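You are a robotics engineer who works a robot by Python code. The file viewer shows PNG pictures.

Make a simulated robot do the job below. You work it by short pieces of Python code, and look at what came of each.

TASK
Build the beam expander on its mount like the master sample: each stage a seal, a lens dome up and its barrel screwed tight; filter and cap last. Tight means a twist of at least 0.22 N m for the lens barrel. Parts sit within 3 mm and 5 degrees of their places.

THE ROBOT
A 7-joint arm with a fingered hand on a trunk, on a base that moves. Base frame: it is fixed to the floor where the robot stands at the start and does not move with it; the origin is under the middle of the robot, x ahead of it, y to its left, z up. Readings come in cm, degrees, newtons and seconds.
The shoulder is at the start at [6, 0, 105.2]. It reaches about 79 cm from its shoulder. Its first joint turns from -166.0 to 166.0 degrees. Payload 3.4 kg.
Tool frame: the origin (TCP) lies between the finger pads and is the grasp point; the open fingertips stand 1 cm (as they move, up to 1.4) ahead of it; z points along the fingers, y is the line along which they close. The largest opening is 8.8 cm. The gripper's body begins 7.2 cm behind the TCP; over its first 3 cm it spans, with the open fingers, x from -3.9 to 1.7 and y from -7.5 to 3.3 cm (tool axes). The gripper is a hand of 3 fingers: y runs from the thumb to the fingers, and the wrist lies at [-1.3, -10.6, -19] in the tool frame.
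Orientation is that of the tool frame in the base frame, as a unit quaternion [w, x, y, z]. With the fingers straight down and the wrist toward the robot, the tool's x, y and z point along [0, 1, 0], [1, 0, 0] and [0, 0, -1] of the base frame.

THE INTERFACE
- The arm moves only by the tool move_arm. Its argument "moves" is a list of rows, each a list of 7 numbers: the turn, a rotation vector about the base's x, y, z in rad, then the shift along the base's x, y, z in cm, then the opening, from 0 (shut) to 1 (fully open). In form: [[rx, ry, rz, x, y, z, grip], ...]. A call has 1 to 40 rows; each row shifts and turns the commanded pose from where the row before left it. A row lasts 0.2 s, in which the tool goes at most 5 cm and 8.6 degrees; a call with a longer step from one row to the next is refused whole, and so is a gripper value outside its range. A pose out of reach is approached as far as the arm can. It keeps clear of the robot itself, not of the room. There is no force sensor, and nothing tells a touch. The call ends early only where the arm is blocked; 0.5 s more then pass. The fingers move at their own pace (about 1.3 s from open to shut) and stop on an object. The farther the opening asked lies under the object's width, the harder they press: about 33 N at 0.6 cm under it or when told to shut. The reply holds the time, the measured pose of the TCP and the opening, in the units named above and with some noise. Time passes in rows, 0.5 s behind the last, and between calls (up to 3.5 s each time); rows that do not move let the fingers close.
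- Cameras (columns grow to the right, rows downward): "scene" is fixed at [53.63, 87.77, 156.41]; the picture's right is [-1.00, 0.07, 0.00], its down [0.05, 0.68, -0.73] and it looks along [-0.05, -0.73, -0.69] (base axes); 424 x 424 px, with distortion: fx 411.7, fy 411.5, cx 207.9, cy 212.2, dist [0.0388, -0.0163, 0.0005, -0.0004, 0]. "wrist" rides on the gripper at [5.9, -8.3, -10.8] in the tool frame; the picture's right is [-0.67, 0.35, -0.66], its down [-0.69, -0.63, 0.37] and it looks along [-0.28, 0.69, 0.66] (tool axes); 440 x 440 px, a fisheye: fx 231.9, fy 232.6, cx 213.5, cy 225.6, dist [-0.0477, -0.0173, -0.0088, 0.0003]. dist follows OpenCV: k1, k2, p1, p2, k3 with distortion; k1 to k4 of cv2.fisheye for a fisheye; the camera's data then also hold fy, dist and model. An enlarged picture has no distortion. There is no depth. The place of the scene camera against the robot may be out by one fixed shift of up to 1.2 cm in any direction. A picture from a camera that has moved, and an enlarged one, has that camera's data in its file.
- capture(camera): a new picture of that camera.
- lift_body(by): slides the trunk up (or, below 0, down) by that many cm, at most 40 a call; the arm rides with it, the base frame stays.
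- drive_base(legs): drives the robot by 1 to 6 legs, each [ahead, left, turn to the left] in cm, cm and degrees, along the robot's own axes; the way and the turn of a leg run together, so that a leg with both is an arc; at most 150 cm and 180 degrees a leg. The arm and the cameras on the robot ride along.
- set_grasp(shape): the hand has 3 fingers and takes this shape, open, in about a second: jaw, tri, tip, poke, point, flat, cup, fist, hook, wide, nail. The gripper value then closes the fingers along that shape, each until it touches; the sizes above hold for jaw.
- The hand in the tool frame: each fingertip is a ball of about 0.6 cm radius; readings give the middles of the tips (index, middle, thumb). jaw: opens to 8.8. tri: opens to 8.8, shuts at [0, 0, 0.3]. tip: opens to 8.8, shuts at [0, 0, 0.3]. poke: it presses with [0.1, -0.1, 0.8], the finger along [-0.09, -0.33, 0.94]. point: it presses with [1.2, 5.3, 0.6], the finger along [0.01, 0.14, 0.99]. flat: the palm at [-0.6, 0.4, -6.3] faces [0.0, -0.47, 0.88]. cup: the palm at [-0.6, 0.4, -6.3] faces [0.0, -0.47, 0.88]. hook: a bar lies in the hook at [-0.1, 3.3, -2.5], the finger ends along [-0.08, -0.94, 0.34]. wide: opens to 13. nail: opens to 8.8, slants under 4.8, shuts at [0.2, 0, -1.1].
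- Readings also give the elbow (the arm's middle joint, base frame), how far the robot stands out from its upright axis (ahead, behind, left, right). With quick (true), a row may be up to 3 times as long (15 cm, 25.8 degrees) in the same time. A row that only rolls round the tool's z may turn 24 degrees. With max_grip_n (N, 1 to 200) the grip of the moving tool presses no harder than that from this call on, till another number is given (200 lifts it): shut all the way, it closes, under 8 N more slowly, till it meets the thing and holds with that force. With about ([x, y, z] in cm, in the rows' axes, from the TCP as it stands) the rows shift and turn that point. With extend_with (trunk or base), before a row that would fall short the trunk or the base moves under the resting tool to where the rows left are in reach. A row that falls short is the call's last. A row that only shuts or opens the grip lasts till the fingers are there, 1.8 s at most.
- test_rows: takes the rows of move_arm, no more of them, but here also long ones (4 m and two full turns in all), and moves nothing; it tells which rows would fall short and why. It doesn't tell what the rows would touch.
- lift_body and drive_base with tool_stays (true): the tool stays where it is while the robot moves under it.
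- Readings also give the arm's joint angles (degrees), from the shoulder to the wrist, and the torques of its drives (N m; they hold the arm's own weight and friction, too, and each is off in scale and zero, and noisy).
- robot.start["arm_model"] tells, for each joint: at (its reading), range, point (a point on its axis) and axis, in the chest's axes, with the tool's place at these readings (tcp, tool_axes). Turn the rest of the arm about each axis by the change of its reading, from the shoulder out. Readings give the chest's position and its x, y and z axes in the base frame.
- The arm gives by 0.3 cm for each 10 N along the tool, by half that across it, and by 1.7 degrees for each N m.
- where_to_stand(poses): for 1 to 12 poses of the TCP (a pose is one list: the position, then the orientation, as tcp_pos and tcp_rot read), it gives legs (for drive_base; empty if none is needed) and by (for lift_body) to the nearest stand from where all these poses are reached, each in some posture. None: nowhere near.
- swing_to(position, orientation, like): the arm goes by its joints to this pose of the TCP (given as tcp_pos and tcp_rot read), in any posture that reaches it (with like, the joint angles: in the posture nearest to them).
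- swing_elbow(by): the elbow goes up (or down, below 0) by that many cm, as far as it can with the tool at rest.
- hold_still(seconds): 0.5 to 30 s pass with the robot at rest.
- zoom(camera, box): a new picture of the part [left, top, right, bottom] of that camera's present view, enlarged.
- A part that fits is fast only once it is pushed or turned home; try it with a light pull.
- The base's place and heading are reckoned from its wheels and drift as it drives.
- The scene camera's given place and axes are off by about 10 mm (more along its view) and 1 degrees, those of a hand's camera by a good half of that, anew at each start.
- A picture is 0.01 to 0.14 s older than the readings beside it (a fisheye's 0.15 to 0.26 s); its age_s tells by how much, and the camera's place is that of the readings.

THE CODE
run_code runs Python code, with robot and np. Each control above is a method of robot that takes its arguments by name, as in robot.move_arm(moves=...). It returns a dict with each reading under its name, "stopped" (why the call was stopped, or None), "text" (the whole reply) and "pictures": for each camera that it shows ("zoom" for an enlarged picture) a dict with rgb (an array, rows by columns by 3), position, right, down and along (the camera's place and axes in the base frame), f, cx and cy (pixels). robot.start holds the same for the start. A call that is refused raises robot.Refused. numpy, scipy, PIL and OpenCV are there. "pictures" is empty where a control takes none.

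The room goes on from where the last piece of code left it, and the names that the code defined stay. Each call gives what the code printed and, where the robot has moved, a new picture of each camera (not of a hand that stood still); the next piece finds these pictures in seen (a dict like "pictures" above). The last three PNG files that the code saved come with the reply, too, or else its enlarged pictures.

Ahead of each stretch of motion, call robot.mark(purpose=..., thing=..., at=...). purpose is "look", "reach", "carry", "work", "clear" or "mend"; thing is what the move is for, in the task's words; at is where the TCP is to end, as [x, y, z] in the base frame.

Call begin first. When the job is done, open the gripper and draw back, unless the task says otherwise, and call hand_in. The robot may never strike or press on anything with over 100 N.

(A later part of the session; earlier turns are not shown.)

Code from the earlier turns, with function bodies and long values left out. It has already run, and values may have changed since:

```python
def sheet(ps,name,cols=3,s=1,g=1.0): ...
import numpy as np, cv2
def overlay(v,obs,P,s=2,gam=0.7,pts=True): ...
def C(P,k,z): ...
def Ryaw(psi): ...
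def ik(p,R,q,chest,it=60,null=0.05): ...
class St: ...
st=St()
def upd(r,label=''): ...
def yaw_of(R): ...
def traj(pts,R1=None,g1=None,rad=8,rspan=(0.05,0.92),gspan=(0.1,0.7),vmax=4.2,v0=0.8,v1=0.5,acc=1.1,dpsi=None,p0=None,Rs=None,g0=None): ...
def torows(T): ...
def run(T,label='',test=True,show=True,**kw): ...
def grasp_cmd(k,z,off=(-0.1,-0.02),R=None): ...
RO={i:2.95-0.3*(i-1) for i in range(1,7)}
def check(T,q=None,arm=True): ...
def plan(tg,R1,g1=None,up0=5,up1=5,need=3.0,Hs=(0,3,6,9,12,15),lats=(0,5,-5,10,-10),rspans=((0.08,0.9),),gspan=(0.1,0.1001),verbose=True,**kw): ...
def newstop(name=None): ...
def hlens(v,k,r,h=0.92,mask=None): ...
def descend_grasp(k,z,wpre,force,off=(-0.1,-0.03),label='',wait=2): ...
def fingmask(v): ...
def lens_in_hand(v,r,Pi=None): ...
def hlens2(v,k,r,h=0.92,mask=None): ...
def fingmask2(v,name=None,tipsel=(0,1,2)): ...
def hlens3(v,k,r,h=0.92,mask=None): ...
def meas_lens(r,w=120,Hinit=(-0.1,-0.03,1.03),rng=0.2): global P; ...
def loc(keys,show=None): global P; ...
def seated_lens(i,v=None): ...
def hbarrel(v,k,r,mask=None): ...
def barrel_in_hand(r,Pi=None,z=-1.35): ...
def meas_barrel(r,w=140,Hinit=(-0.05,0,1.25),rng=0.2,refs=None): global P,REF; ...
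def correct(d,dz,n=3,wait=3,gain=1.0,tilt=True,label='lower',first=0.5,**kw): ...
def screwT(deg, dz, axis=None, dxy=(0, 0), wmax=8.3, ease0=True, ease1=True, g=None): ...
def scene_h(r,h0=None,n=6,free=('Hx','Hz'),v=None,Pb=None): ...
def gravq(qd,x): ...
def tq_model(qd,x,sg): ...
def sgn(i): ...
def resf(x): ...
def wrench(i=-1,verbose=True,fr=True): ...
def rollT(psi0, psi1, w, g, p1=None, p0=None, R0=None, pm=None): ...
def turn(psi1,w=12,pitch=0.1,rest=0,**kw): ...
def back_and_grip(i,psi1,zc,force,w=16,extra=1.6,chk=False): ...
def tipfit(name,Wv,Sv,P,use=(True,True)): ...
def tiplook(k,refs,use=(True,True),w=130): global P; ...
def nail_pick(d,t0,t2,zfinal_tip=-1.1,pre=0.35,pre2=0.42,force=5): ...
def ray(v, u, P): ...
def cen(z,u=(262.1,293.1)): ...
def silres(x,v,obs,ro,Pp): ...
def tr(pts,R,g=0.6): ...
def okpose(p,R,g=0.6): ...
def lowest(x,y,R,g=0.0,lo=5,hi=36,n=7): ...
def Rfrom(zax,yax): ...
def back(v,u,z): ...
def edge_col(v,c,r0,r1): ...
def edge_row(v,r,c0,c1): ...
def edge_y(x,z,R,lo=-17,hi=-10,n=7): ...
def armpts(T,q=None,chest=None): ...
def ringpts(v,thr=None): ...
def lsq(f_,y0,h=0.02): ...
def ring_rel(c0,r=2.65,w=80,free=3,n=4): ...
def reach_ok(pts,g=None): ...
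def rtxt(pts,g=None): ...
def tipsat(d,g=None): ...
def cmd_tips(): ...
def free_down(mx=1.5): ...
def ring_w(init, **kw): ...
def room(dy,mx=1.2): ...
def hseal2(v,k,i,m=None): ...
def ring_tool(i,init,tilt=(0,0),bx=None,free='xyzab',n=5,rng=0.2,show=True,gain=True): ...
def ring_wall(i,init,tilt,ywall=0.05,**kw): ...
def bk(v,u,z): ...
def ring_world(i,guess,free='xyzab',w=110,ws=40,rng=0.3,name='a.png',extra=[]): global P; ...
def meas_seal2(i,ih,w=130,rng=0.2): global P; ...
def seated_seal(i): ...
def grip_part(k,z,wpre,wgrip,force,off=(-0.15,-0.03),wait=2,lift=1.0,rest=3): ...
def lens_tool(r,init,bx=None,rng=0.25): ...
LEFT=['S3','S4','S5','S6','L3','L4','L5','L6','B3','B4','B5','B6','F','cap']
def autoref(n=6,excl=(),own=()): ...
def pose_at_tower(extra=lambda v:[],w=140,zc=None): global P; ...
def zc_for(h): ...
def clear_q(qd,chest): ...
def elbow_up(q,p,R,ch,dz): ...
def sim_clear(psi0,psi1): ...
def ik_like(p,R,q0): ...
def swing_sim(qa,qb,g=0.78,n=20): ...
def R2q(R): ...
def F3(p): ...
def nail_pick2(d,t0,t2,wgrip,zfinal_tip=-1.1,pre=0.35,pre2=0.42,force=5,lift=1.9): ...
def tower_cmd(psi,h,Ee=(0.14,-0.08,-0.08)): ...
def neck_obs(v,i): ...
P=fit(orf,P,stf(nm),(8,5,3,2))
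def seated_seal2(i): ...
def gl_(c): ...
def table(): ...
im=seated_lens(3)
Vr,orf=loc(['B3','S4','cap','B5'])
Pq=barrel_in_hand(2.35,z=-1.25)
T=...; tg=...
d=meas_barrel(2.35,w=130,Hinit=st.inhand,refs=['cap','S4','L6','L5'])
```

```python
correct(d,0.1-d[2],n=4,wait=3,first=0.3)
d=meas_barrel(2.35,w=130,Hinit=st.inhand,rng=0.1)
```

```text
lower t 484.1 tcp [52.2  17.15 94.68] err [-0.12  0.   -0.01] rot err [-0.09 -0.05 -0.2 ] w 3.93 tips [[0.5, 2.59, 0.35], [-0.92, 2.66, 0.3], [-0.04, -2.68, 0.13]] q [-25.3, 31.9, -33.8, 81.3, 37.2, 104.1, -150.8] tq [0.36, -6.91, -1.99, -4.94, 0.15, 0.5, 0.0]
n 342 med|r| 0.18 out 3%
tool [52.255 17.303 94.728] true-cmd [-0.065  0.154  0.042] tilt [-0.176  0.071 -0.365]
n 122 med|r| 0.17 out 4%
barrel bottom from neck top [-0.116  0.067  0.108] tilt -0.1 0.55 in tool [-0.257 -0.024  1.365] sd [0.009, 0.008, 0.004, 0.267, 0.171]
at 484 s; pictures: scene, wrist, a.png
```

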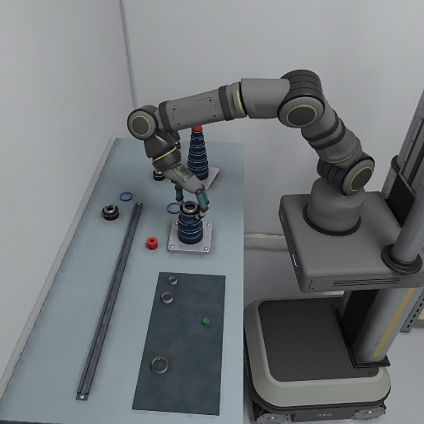

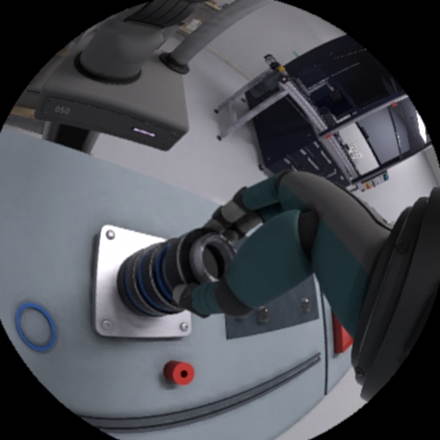

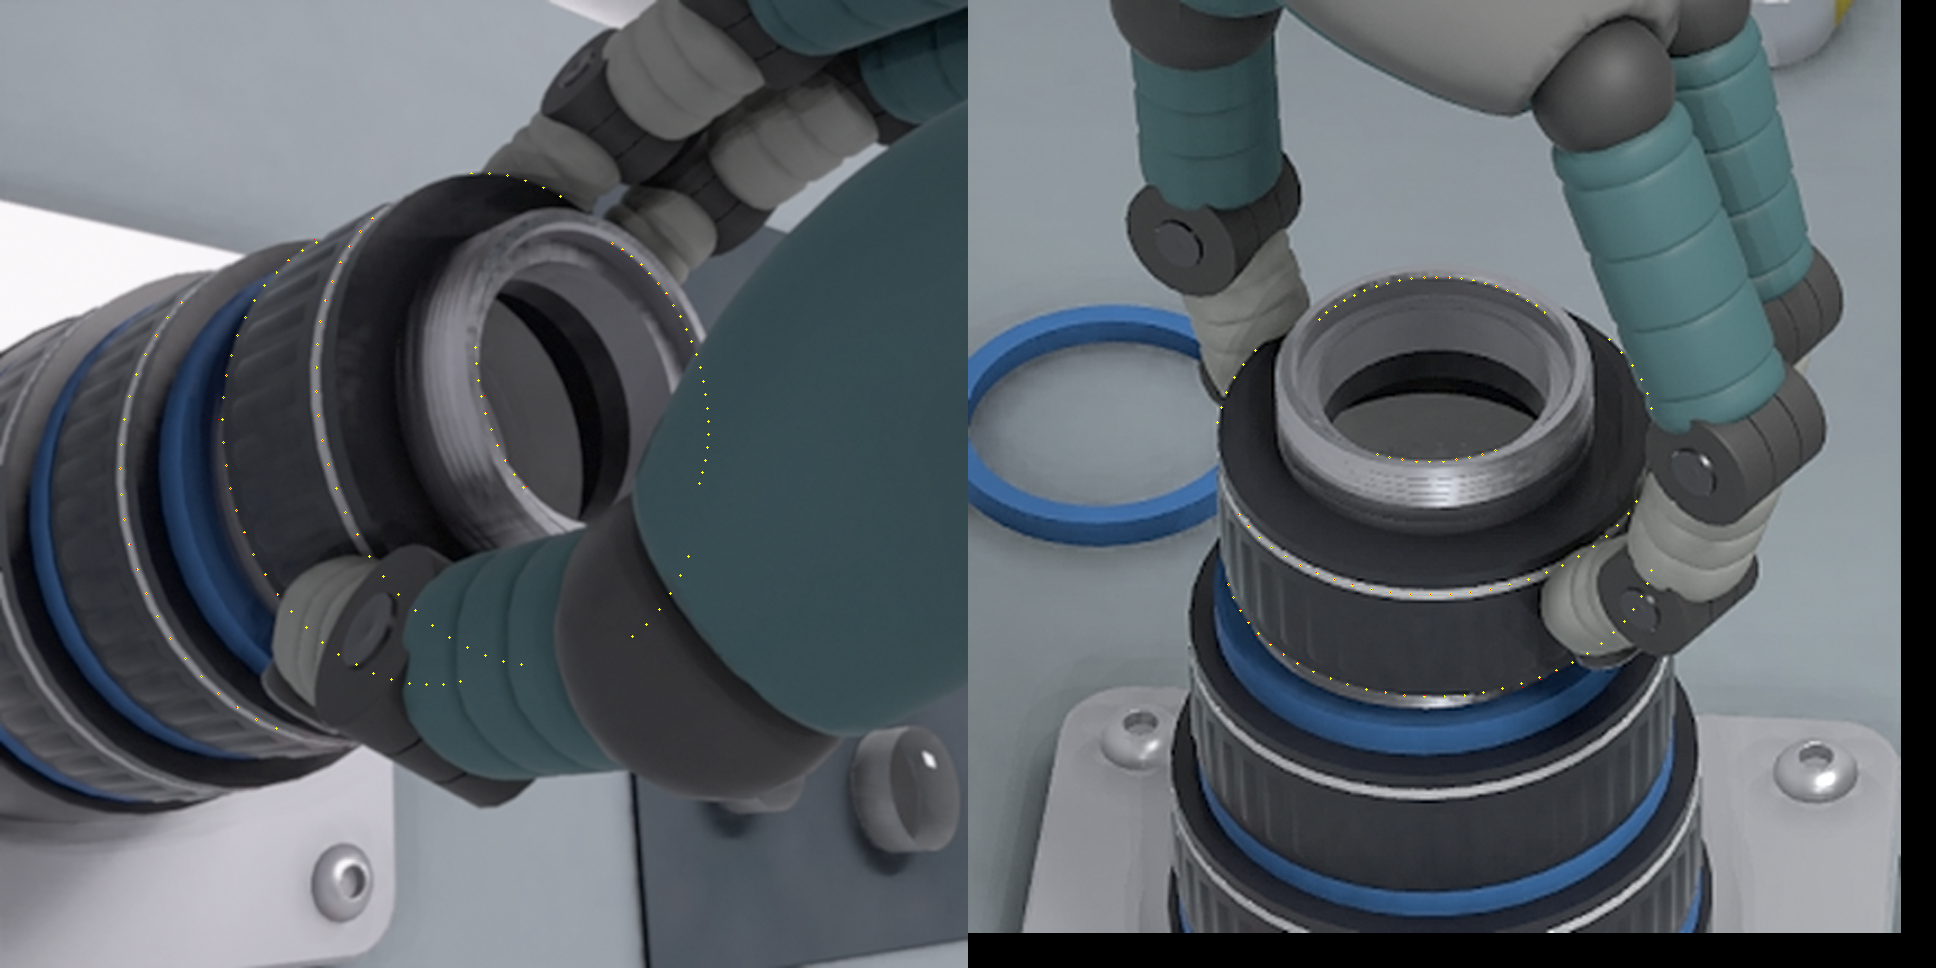

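```python
correct(d*np.array([0.85,0.85,1]),-0.31,n=3,wait=3,first=0.34,gain=0.7);wrench()
d=meas_barrel(2.35,w=130,Hinit=st.inhand,rng=0.1)
```

```text
lower t 485.9 tcp [52.21 17.08 94.51] err [-0.21 -0.    0.13] rot err [ 0.08 -0.24 -0.35] w 3.97 tips [[0.5, 2.46, 0.34], [-0.95, 2.58, 0.34], [0.14, -2.68, 0.13]] q [-24.8, 32.3, -33.6, 81.3, 37.5, 104.0, -151.3] tq [-0.33, -6.51, -1.66, -4.42, 0.41, 0.1, -0.05]
161 lower excess [-0.76 -0.02  0.28 -0.03  0.25 -0.39 -0.05] F [ 1.4  1.2 -1. ] M [-0.019 -0.034 -0.02 ] sd [0.49 0.31 0.44 0.06 0.08 0.05]
n 342 med|r| 0.21 out 3%
tool [52.337 17.253 94.502] true-cmd [-0.084  0.17   0.127] tilt [-0.064 -0.012 -0.318]
n 124 med|r| 0.17 out 3%
barrel bottom from neck top [ 0.004  0.004 -0.096] tilt 0.08 0.01 in tool [-0.264 -0.069  1.343] sd [0.01, 0.008, 0.004, 0.288, 0.167]
at 486 s; pictures: scene, wrist, a.png
```

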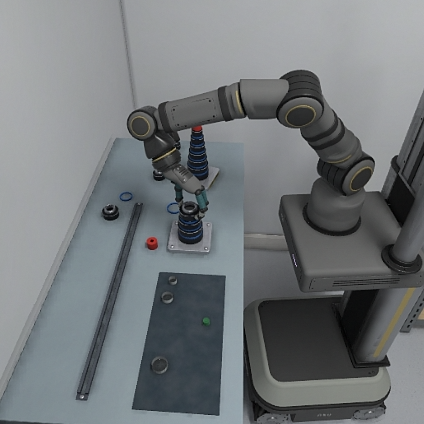

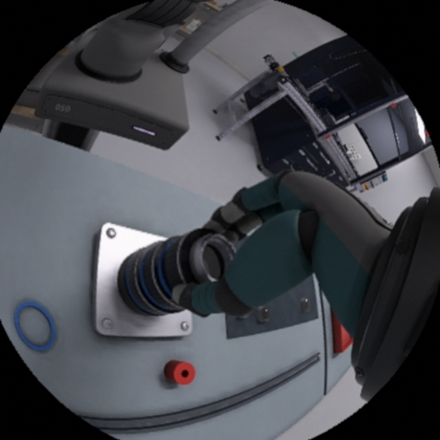

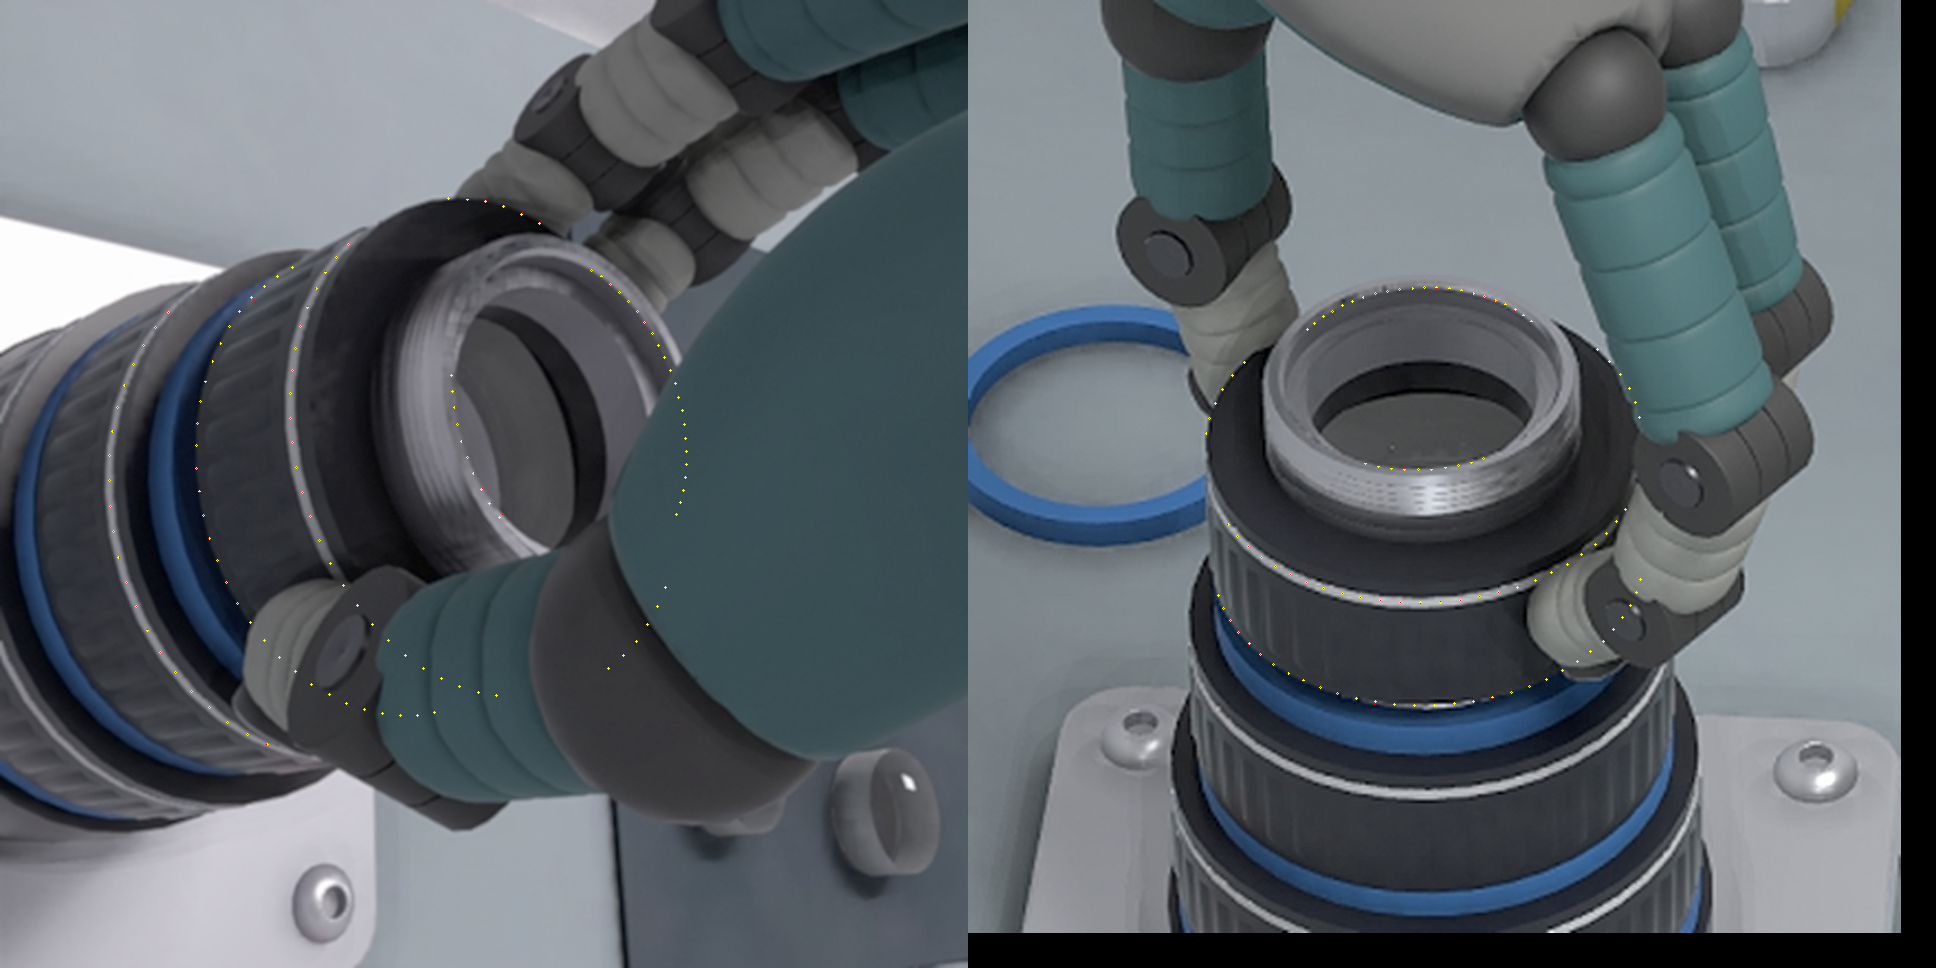

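```python
def sim_stroke(psi0,psi1,q=None,p=None,show=30):
    q=st.q.copy() if q is None else q;p=st.cp if p is None else p;n=int(abs(psi1-psi0)/5)+1
    for psi in np.linspace(psi0,psi1,n):
        q,e,el=ik(p,Ryaw(psi),q,st.chest,6,null=0)
        if show and (round(psi-psi0)%show==0 or psi==psi1): print(round(psi),np.degrees(q).round(0),round(e,3),el.round(0),clear_q(np.degrees(q),st.chest)[0].min())
    return q
sim_stroke(140,-170)
for end in (-150,-160,-170):
    T=screwT(end-140,-0.08,dxy=(0,0));print(end,len(T),robot.test_rows(moves=torows(T[:40]))['text'][:200])
print(st.cp+st.cR@np.r_[st.inhand[:2],0])
```

```text
140 [ -26.   33.  -34.   80.   37.  104. -150.] 0.0 [ 31.  15. 120.] 18.1
110 [ -28.   24.  -39.   94.   46.   91. -130.] 0.0 [ 28.  14. 122.] 14.0
80 [ -35.   12.  -44.  108.   49.   70. -109.] 0.0 [ 23.  12. 124.] 11.8
50 [-42.  -3. -44. 121.  41.  44. -78.] 0.0 [ 18.   9. 126.] 13.2
20 [-33. -11. -26. 129.   9.  25. -21.] 0.0 [ 15.   8. 126.] 17.4
-10 [-13. -10.   4. 129. -31.  30.  49.] 0.0 [ 14.  10. 126.] 22.4
-40 [-11.  -2.  14. 122. -43.  52.  90.] 0.0 [ 17.  11. 126.] 26.7
-70 [-13.   9.  15. 109. -41.  74. 115.] 0.0 [ 22.  12. 125.] 28.7
-100 [-15.  20.  13.  94. -33.  91. 135.] 0.0 [ 27.  14. 123.] 28.1
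-130 [-14.  29.   9.  81. -21. 104. 154.] 0.0 [ 30.  14. 121.] 25.8
-160 [-14.  34.   1.  73.  -4. 110. 172.] 0.053 [ 32.  14. 119.] 23.6
-170 [-22.  36. -14.  72.   7. 111. 172.] 0.104 [ 32.  15. 119.] 23.7
-150 37 every row is in reach
fingertips at the last pose, as now bent (base frame): [[50.7, 15.3, 94.1], [50.0, 16.5, 94.1], [55.1, 18.2, 94.2]]
-160 38 every row is in reach
fingertips at the last pose, as now bent (base frame): [[50.4, 15.6, 94.1], [49.9, 16.9, 94.1], [55.2, 17.8, 94.2]]
-170 40 every row is in reach
fingertips at the last pose, as now bent (base frame): [[50.2, 16.0, 94.1], [49.8, 17.4, 94.1], [55.2, 17.3, 94.2]]
[52.644 17.24  94.381]
at 486 s; pictures: scene, wrist
```

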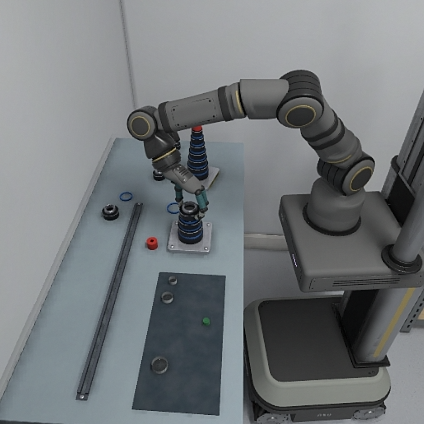

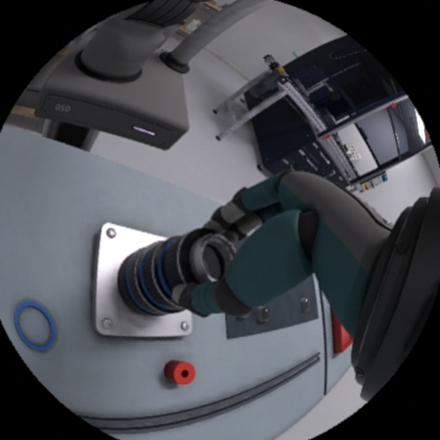

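```python
AXC=np.array([52.53,17.34])
robot.mark(purpose='work',thing='lens barrel 3',at=F3(np.r_[AXC,st.cp[2]-0.08]))
T=screwT(-290,-0.06,dxy=(-0.11,0.09))
r=run(T,'turn 1',test=False);st.psi=-150;wrench()
im=scene_h(RO[3],-0.18);sheet([im],'a.png',1)
```

```text
turn 1 t 493.9 tcp [52.56 17.   94.51] err [-0.05 -0.07  0.19] rot err [-0.18  0.08  0.  ] w 3.96 tips [[0.5, 2.46, 0.34], [-0.91, 2.49, 0.32], [-0.02, -2.84, 0.13]] q [-13.4, 34.1, 3.6, 73.0, -9.4, 109.8, 166.4] tq [0.12, -7.55, -0.55, -4.16, 0.13, 1.12, -0.02]
162 turn 1 excess [-0.38 -0.48  0.17  0.31  0.38  0.61 -0.02] F [-2.7  0.6  1.4] M [ 0.072  0.018 -0.08 ] sd [0.5  0.34 0.44 0.06 0.08 0.05]
scene: barrel bottom from neck top [ 0.01   0.    -0.176] tilt 0 0 sd 0.005
at 494 s; pictures: scene, wrist, a.png
```

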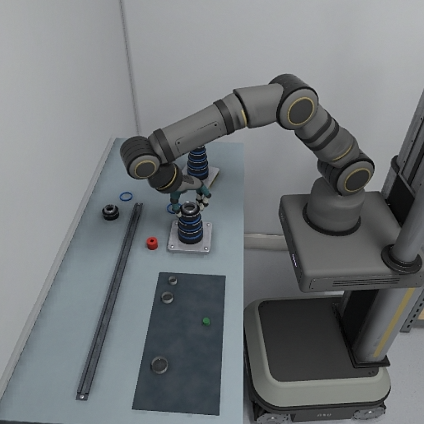

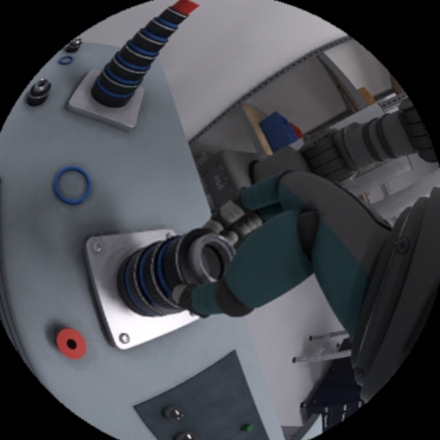

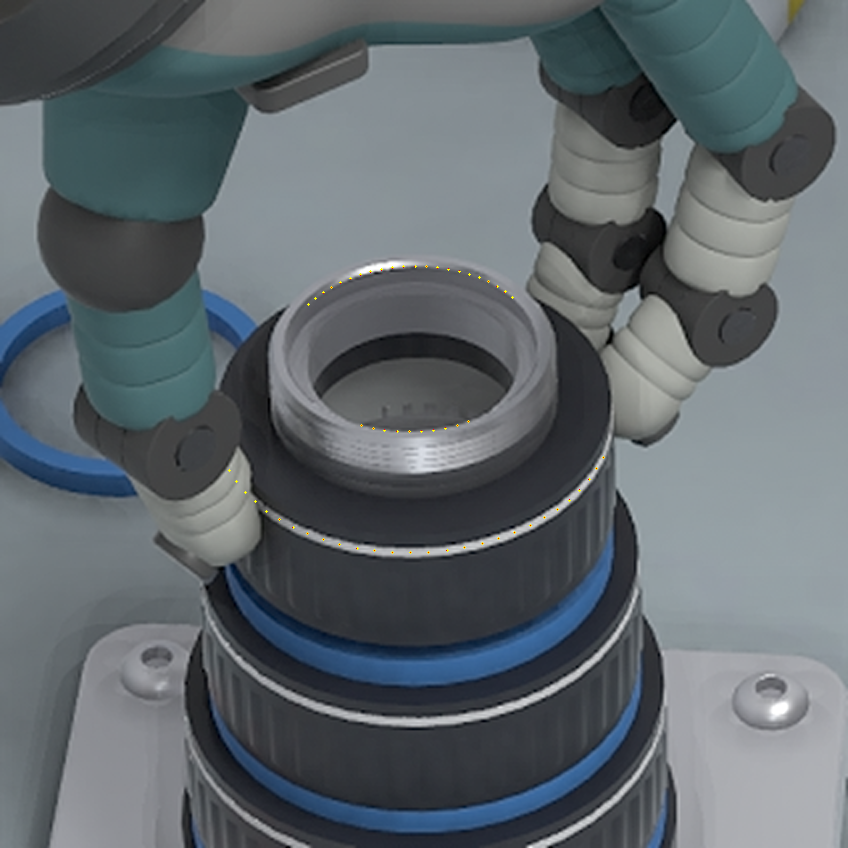

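```python
def zc_for(h): return P['Tz']+0.85+h+1.28
def strokes(i,h,n,force,hi=152,lo=-150):
    for k in range(n):
        robot.mark(purpose='work',thing='lens barrel %d'%i,at=F3(np.r_[AXC,zc_for(h-0.08)]))
        assert sim_clear(st.psi,hi)>3
        back_and_grip(i,hi,zc_for(h),force,chk=(k==0))
        turn(lo,test=False)
        ex=(hi-lo)/3600
        im=scene_h(RO[i],h-ex);h1=scene_h.Q['Hz']-P['Tz']-0.85
        if h-h1<ex*0.7: print('stopped short');h=h1;break
        h=h1
    sheet([im],'a.png',1);return h
h=strokes(3,-0.176,3,11)
```

```text
back t 501.3 err [-0.13  0.03  0.09] w 4.13 q [-23.3, 35.0, -28.3, 75.6, 30.5, 107.8, -157.3] clear 9.9
turn t 507.4 err [-0.1   0.05  0.13] rot [-0.16 -0.04 -0.1 ] w 3.88 tips [[0.64, 2.56, 0.3], [-0.94, 2.37, 0.3], [-0.02, -2.79, 0.14]] q [-11.0, 33.5, 8.4, 74.3, -11.7, 108.9, 169.6]
164 turn excess [ 0.07  0.13  0.02 -0.33  0.37 -0.04  0.04] F [0.2 0.9 0.1] M [ 0.107  0.057 -0.197] sd [0.49 0.34 0.44 0.06 0.08 0.05]
scene: barrel bottom from neck top [ 0.016  0.    -0.261] tilt 0 0 sd 0.005
back t 515.0 err [-0.05  0.05  0.11] w 4.0 q [-23.7, 35.0, -29.0, 76.0, 30.9, 107.6, -157.6] clear 99
turn t 521.1 err [0.02 0.05 0.17] rot [-0.1   0.06 -0.26] w 3.9 tips [[0.52, 2.56, 0.34], [-0.95, 2.53, 0.48], [0.07, -2.68, 0.25]] q [-10.9, 34.0, 8.6, 73.7, -11.6, 109.1, 169.5]
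166 turn excess [-0.15 -0.76  0.11 -1.68  0.23 -0.36  0.04] F [3.1 1.8 2.5] M [ 0.1    0.069 -0.184] sd [0.49 0.34 0.44 0.06 0.08 0.05]
scene: barrel bottom from neck top [ 0.015  0.    -0.343] tilt 0 0 sd 0.005
back t 528.9 err [0.02 0.04 0.16] w 3.93 q [-23.5, 35.3, -28.8, 75.7, 30.9, 107.6, -157.6] clear 99
turn t 535.1 err [ 0.04 -0.13  0.1 ] rot [0.16 0.04 0.1 ] w 3.94 tips [[0.57, 2.5, 0.31], [-0.84, 2.49, 0.25], [-0.08, -2.73, 0.14]] q [-11.2, 33.7, 7.9, 74.2, -11.5, 108.8, 169.0]
168 turn excess [-1.95 -0.62  0.43 -0.82  0.55  0.15  0.01] F [-0.1  2.6  2.3] M [ 0.027  0.041 -0.137] sd [0.49 0.34 0.44 0.06 0.08 0.05]
scene: barrel bottom from neck top [ 0.016  0.    -0.425] tilt 0 0 sd 0.005
at 535 s; pictures: scene, wrist, a.png
```

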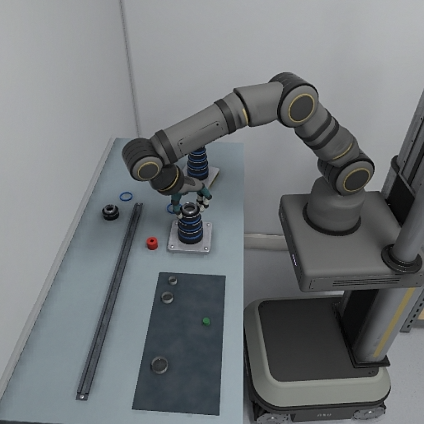

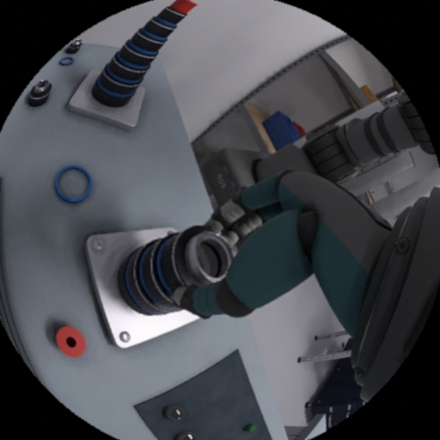

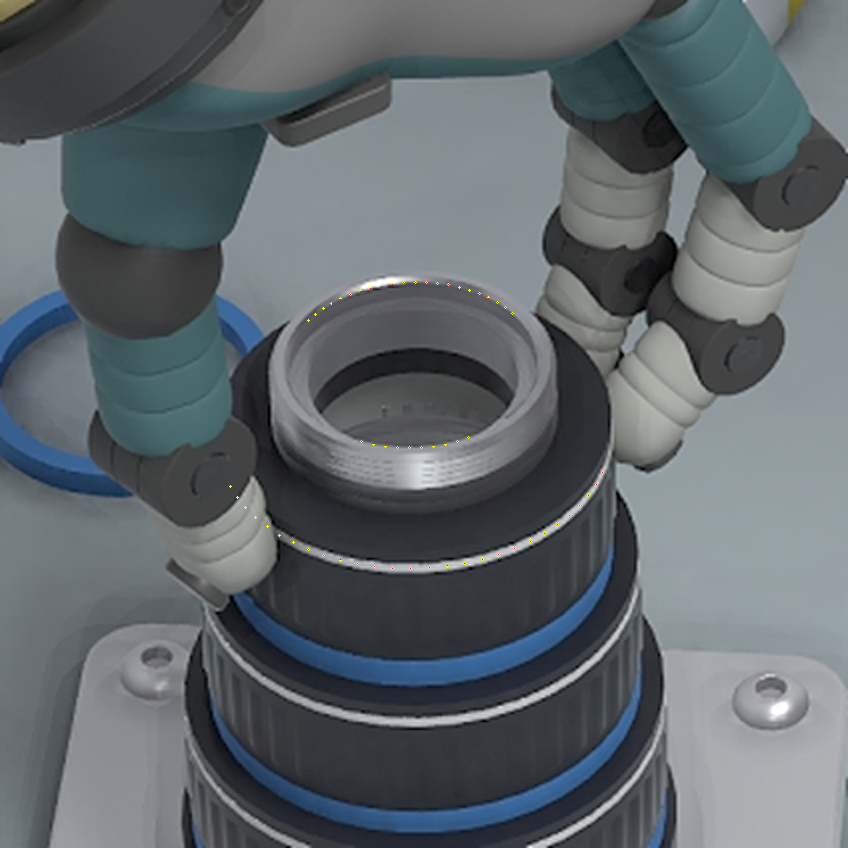

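```python
robot.mark(purpose='work',thing='lens barrel 3',at=F3(np.r_[AXC,zc_for(-0.49)]))
back_and_grip(3,152,zc_for(h),11)
turn(-105,w=11,test=False)
im=scene_h(RO[3],-0.49);sheet([im],'a.png',1)
```

```text
back t 543.0 err [0.02 0.1  0.13] w 3.89 q [-23.9, 35.4, -29.3, 75.8, 31.0, 107.7, -157.9] clear 99
turn t 548.8 err [-0.07 -0.02 -0.03] rot [-0.23  0.03  0.64] w 3.89 tips [[0.6, 2.52, 0.36], [-0.88, 2.45, 0.37], [-0.08, -2.8, 0.22]] q [-12.4, 22.6, 15.4, 91.7, -32.4, 93.8, 138.3]
170 turn excess [-1.21  0.01  0.56  1.06  1.12  0.62  0.16] F [-4.4  2.1 -0.4] M [ 0.042 -0.011 -0.396] sd [0.43 0.35 0.44 0.07 0.07 0.05]
scene: barrel bottom from neck top [ 0.015  0.    -0.483] tilt 0 0 sd 0.01
at 549 s; pictures: scene, wrist, a.png
```

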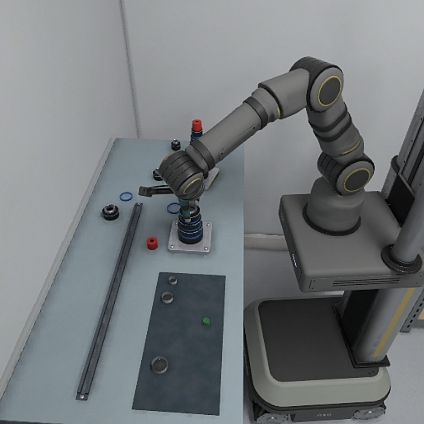

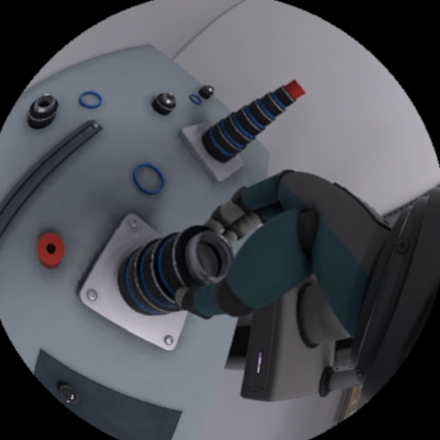

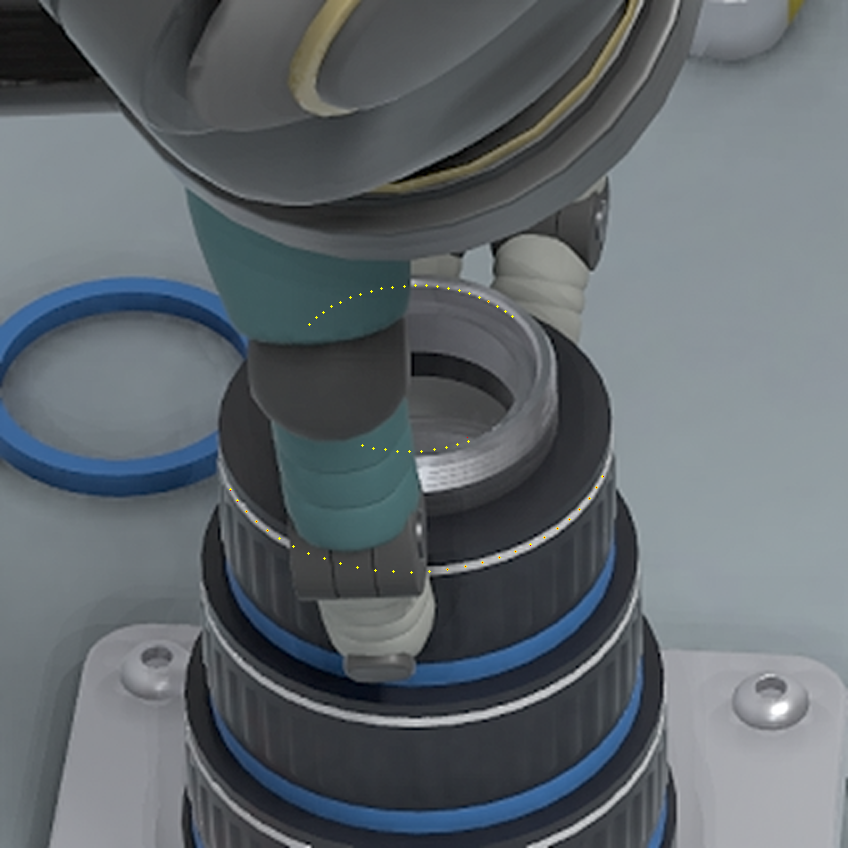

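```python
turn(-125,w=6,test=False,max_grip_n=16,pitch=0)
im=scene_h(RO[3],-0.49);sheet([im],'a.png',1)
```

```text
turn t 550.2 err [-0.08 -0.04 -0.07] rot [-0.25 -0.04  0.56] w 3.79 tips [[0.6, 2.52, 0.36], [-0.91, 2.55, 0.27], [-0.12, -2.71, 0.29]] q [-12.6, 28.4, 12.2, 83.0, -24.4, 101.9, 151.5]
171 turn excess [-0.94  0.38  0.83  0.12  1.05  0.37  0.27] F [-2.5  3.2 -0. ] M [ 0.     0.035 -0.522] sd [0.45 0.35 0.43 0.06 0.07 0.05]
scene: barrel bottom from neck top [ 0.011  0.    -0.486] tilt 0 0 sd 0.007
at 550 s; pictures: scene, wrist, a.png
```

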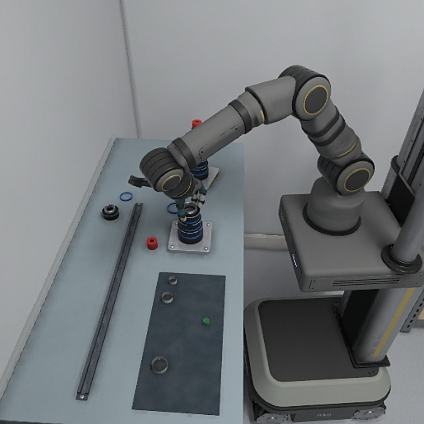

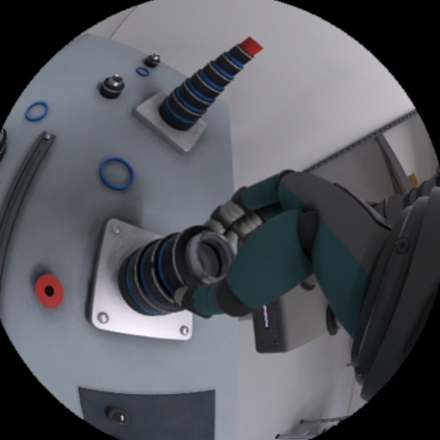

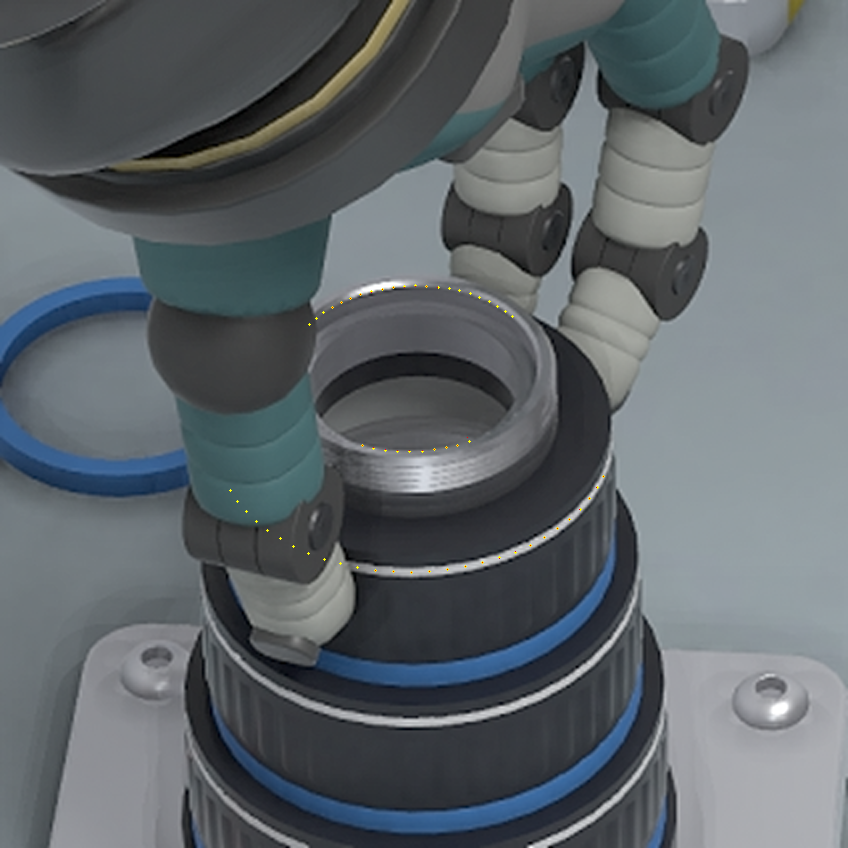

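```python
P['Tz3']=P['Tz'];P['Tz']=P['Tz']+0.85-0.486+1.8;st.stage=4;st.tower=P['Tz']+0.85
def scan(k,z,w,psis,dz=0,tower=None):
    sv,tv,cv=st.held,st.tower,st.chest;st.held=0;st.chest=cv+[0,0,dz]
    if tower: st.tower=tower
    for psi in psis:
        p=C(P,k,z);R=Ryaw(psi)
        q,e,el=ik(p,R,np.radians([-10,20,0,100,0,40,-psi]),st.chest,80,null=0.03)
        res,who,_=check([(p,R,w/8.8)],q=q)
        print(k,psi,round(e,3),np.degrees(q).round(0),res)
    st.held,st.tower,st.chest=sv,tv,cv
scan('S4',84.6,4.2,range(-90,70,15))
scan('L4',86.4,4.2,range(-30,100,30))
scan('B4',86.3,5.4,range(-60,100,30))
```

```text
S4 -90 0.0 [-22.  27. -15. 104. -35.  60. 119.] {'master': 6.3, 'tower': -0.2, 'wall': 16.2, 'reach': 40.6, 'j6': 60.3, 'elz': 121.2}
S4 -75 0.0 [-23.  22. -15. 112. -42.  50. 112.] {'master': 6.7, 'tower': -0.2, 'wall': 19.0, 'reach': 37.8, 'j6': 50.3, 'elz': 122.4}
S4 -60 0.0 [-23.  18. -17. 119. -49.  40. 105.] {'master': 7.5, 'tower': 0.2, 'wall': 19.3, 'reach': 35.3, 'j6': 39.7, 'elz': 123.4}
S4 -45 0.0 [-22.  14. -19. 124. -55.  28.  97.] {'master': 8.5, 'tower': -1.7, 'wall': 18.8, 'reach': 33.1, 'j6': 28.5, 'elz': 124.1}
S4 -30 0.0 [-22.  11. -23. 128. -58.  16.  84.] {'master': 8.7, 'tower': -1.7, 'wall': 18.5, 'reach': 31.6, 'j6': 16.5, 'elz': 124.5}
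S4 -15 0.0 [-17.  10. -23. 129. -32.   6.  42.] {'master': 7.2, 'tower': -0.2, 'wall': 18.5, 'reach': 30.9, 'j6': 5.5, 'elz': 124.7}
S4 0 0.0 [ 25.  10.  16. 129.  34.   6. -43.] {'master': 5.4, 'tower': 2.6, 'wall': 18.5, 'reach': 31.3, 'j6': 5.8, 'elz': 124.6}
S4 15 0.0 [ 29.  13.  15. 126.  58.  17. -82.] {'master': 3.8, 'tower': 5.4, 'wall': 18.4, 'reach': 32.5, 'j6': 16.7, 'elz': 124.3}
S4 30 0.0 [ 28.  16.  11. 121.  56.  29. -95.] {'master': 1.1, 'tower': 6.7, 'wall': 18.6, 'reach': 34.5, 'j6': 28.7, 'elz': 123.7}
S4 45 0.0 [  28.   20.    9.  114.   51.   40. -103.] {'master': -1.1, 'tower': 5.6, 'wall': 19.1, 'reach': 36.9, 'j6': 40.0, 'elz': 122.9}
S4 60 0.0 [  27.   25.    8.  107.   45.   51. -110.] {'master': -1.6, 'tower': 4.6, 'wall': 19.9, 'reach': 39.7, 'j6': 50.6, 'elz': 121.8}
L4 -30 0.0 [-55.  63.  -8.  39. -31.  75.  89.] {'master': 35.0, 'tower': 21.0, 'wall': 21.5, 'reach': 56.1, 'j6': 74.8, 'elz': 108.3}
L4 0 0.0 [-55.  47. -10.  67. -30.  45.  67.] {'master': 34.8, 'tower': 23.8, 'wall': 21.5, 'reach': 51.5, 'j6': 44.8, 'elz': 114.8}
L4 30 0.0 [-47.  42.  -5.  76. -11.  27.  23.] {'master': 32.6, 'tower': 20.4, 'wall': 21.6, 'reach': 49.2, 'j6': 26.5, 'elz': 116.8}
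L4 60 0.0 [-31.  44.   9.  72.  16.  31. -35.] {'master': 28.1, 'tower': 16.7, 'wall': 22.8, 'reach': 50.3, 'j6': 30.7, 'elz': 115.9}
L4 90 0.0 [-27.  56.  12.  52.  26.  54. -70.] {'master': 25.4, 'tower': 14.1, 'wall': 19.6, 'reach': 54.4, 'j6': 54.3, 'elz': 111.4}
B4 -60 0.0 [-15.  49. -14.  65. -29.  55.  82.] {'master': 18.7, 'tower': 9.6, 'wall': 2.9, 'reach': 51.8, 'j6': 54.8, 'elz': 114.3}
B4 -30 0.0 [-11.  40. -13.  81. -22.  31.  50.] {'master': 15.7, 'tower': 9.3, 'wall': 1.9, 'reach': 48.1, 'j6': 30.7, 'elz': 117.5}
B4 0 0.0 [  4.  38.  -0.  83.   7.  23. -10.] {'master': 10.8, 'tower': 7.2, 'wall': 1.8, 'reach': 47.4, 'j6': 22.7, 'elz': 118.1}
B4 30 0.0 [ 15.  44.   8.  73.  29.  38. -60.] {'master': 7.5, 'tower': 8.3, 'wall': 2.1, 'reach': 50.1, 'j6': 38.1, 'elz': 116.0}
B4 60 0.0 [ 16.  58.   8.  48.  32.  66. -84.] {'master': 5.2, 'tower': 13.2, 'wall': 3.6, 'reach': 55.1, 'j6': 65.7, 'elz': 110.4}
B4 90 0.106 [ 13.  78.   9.  12.  27.  97. -99.] {'master': 3.2, 'tower': 10.5, 'wall': 0.6, 'reach': 60.5, 'j6': 92.0, 'elz': 101.6}
at 550 s; pictures: none, as the robot has not moved
```

```python
robot.mark(purpose='clear',thing='lens barrel 3',at=F3(st.cp+[0,0,4]))
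run([(st.cp,st.cR,6.4/8.8)],'open',test=False,show=False,max_grip_n=20);st.held=0
robot.mark(purpose='reach',thing='seal 4',at=F3(C(P,'S4',84.5)))
tg=C(P,'S4',89.5)-np.array([0.1,0.1,0])
T=traj([st.cp+[0,0,6.5],tg+[0,0,11],tg],Ryaw(15),rad=[6,8],rspan=(0.03,0.8),dpsi=140);print(len(T),check(T))
print([(x[0].round(1).tolist(),round(yaw_of(x[1]))) for x in T])
```

```text
22 ({'master': 4.3, 'tower': 3.7, 'wall': 16.9, 'reach': 47.6, 'j6': 26.0, 'elz': 121.1}, {'master': (21, 11), 'wall': (0, 13), 'tower': (6, 2)}, array([ -6.,   6., -21., 123.,  49.,  26., -69.]))
[([52.5, 17.3, 95.1], -124), ([52.5, 17.3, 96.1], -119), ([52.6, 17.1, 97.2], -113), ([52.8, 16.7, 98.3], -105), ([53.0, 16.0, 99.1], -97), ([53.2, 15.3, 99.7], -89), ([53.5, 14.5, 100.1], -81), ([53.8, 13.7, 100.3], -74), ([54.0, 12.9, 100.5], -66), ([54.3, 12.1, 100.5], -58), ([54.6, 11.3, 100.5], -50), ([54.8, 10.4, 100.4], -42), ([55.1, 9.6, 100.2], -34), ([55.4, 8.9, 99.8], -27), ([55.6, 8.1, 99.3], -19), ([55.8, 7.5, 98.6], -11), ([56.0, 6.9, 97.7], -3), ([56.2, 6.5, 96.5], 5), ([56.3, 6.2, 95.1], 13), ([56.3, 6.0, 92.6], 15), ([56.3, 6.0, 90.5], 15), ([56.3, 6.0, 89.5], 15)]
at 552 s; pictures: scene, wrist
```

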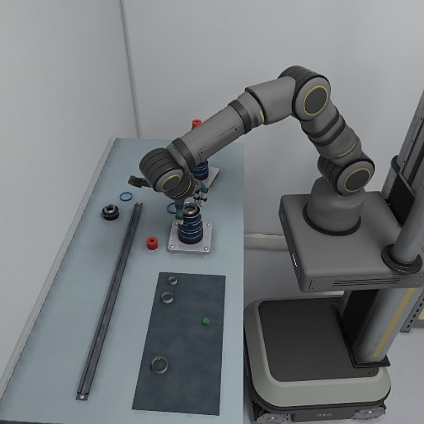

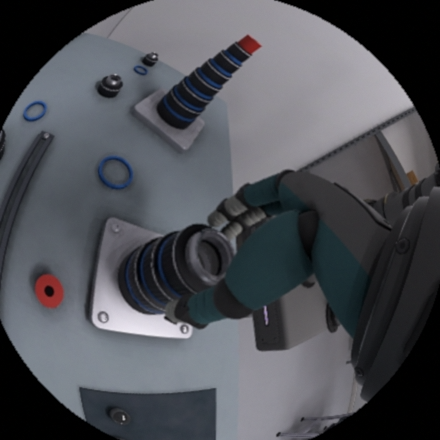

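```python
run(T,'hover S4');st.psi=15
r=robot.set_grasp(shape='nail');upd(r,'nail');st.g=1.0
Vr,orf=loc(['S4','cap','B4','B5'])
sheet([overlay(v,orf,P,1.1) for v in Vr.values()],'a.png',4)
```

```text
hover S4 t 557.0 tcp [56.2   6.01 89.65] err [-0.13  0.    0.15] rot err [-0.07 -0.09  0.37] w 6.54 tips [[0.5, 3.79, 0.32], [-0.98, 3.76, 0.24], [-0.08, -3.88, 0.4]] q [-6.1, 5.5, -21.2, 123.2, 48.2, 26.2, -69.0] tq [0.01, -4.64, -0.97, -5.42, 0.1, -0.16, 0.05]
n 286 med|r| 0.10 out 1%
tool [56.251  6.047 89.582] true-cmd [-0.08   0.04   0.082]
at 563 s; pictures: scene, wrist, a.png
```

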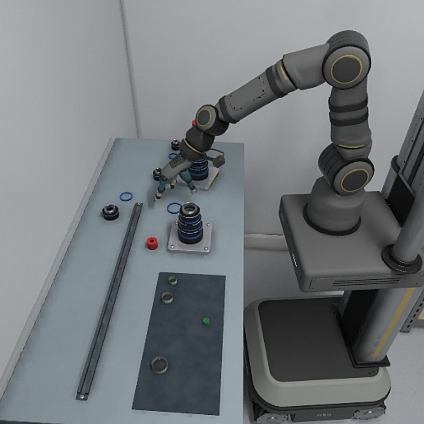

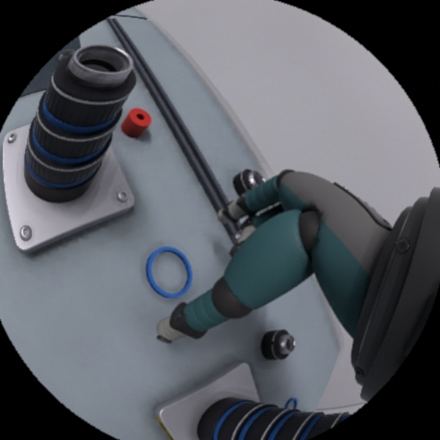

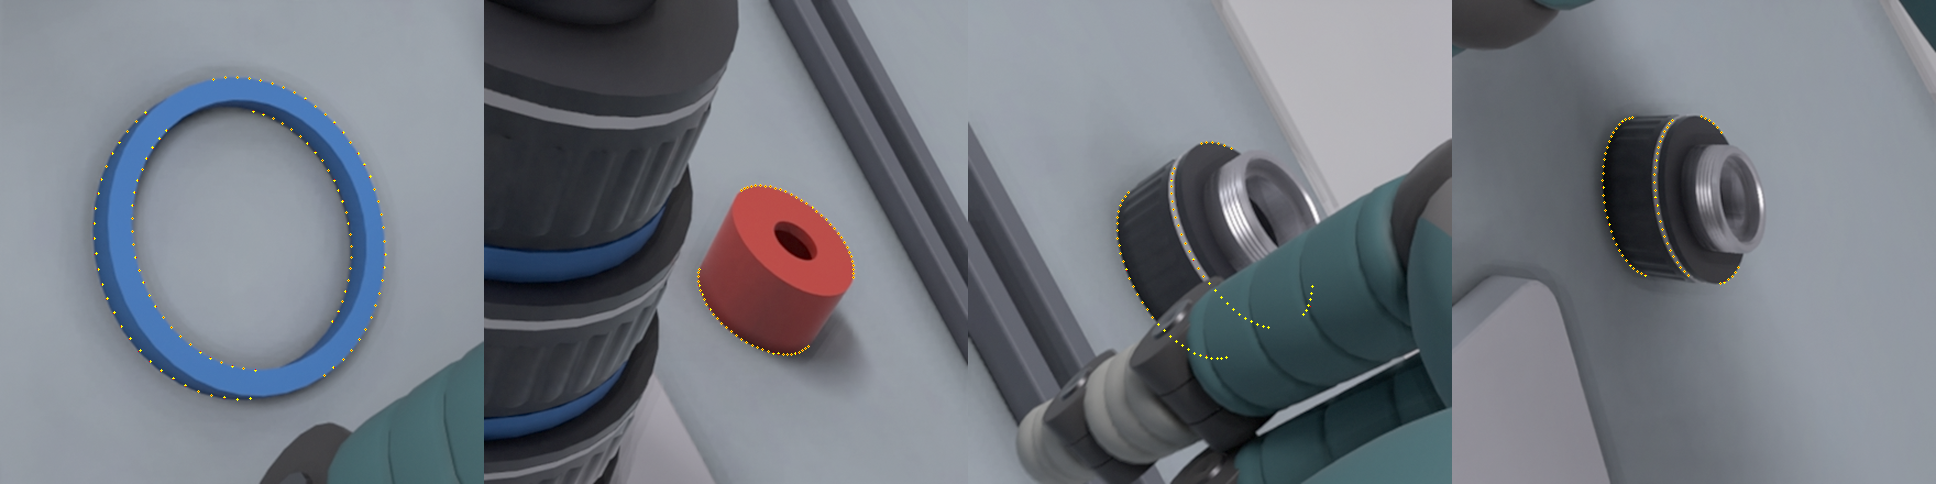

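```python
tg=grasp_cmd('S4',85.7,off=(0.03,0));print(tg)
T=traj([tg+[0,0,2.0],tg],g1=4.35/8.8,gspan=(-0.1,0.0),rad=2.0,vmax=1.0,v0=0.4,v1=0.25,acc=0.3)
print(len(T),check(T));run(T+[T[-1]]*2,'low hover S4',test=False,max_grip_n=20)
d,t0,t2=tiplook('S4',['S4','cap','B5'])
```

```text
[56.519  6.039 85.618]
6 ({'master': 3.8, 'tower': 5.6, 'wall': 18.2, 'reach': 33.3, 'j6': 22.6, 'elz': 124.5}, {'master': (5, 12), 'wall': (4, 6), 'tower': (5, 13)}, array([ -3.,  11., -18., 125.,  64.,  23., -85.]))
low hover S4 t 566.4 tcp [56.43  6.02 85.84] err [-0.09 -0.02  0.22] rot err [-0.07 -0.09  0.37] w 4.34 tips [[0.2, 2.65, -1.0], [-0.86, -0.31, -3.95], [0.01, -2.82, -1.06]] q [-2.6, 11.3, -17.7, 124.6, 63.2, 22.9, -84.1] tq [0.27, -5.22, -0.92, -4.35, 0.24, -0.09, -0.05]
n 233 med|r| 0.14 out 2%
tool [56.531  6.062 85.747] true-cmd [0.012 0.023 0.13 ]
tips in tool [ 0.057  2.708 -1.07 ] [ 0.2   -2.769 -1.335]
tips z 86.82 87.08 shift [-0.036 -0.072  0.   ] in tool [-0.06  -0.053  0.   ]
at 566 s; pictures: scene, wrist, a.png
```

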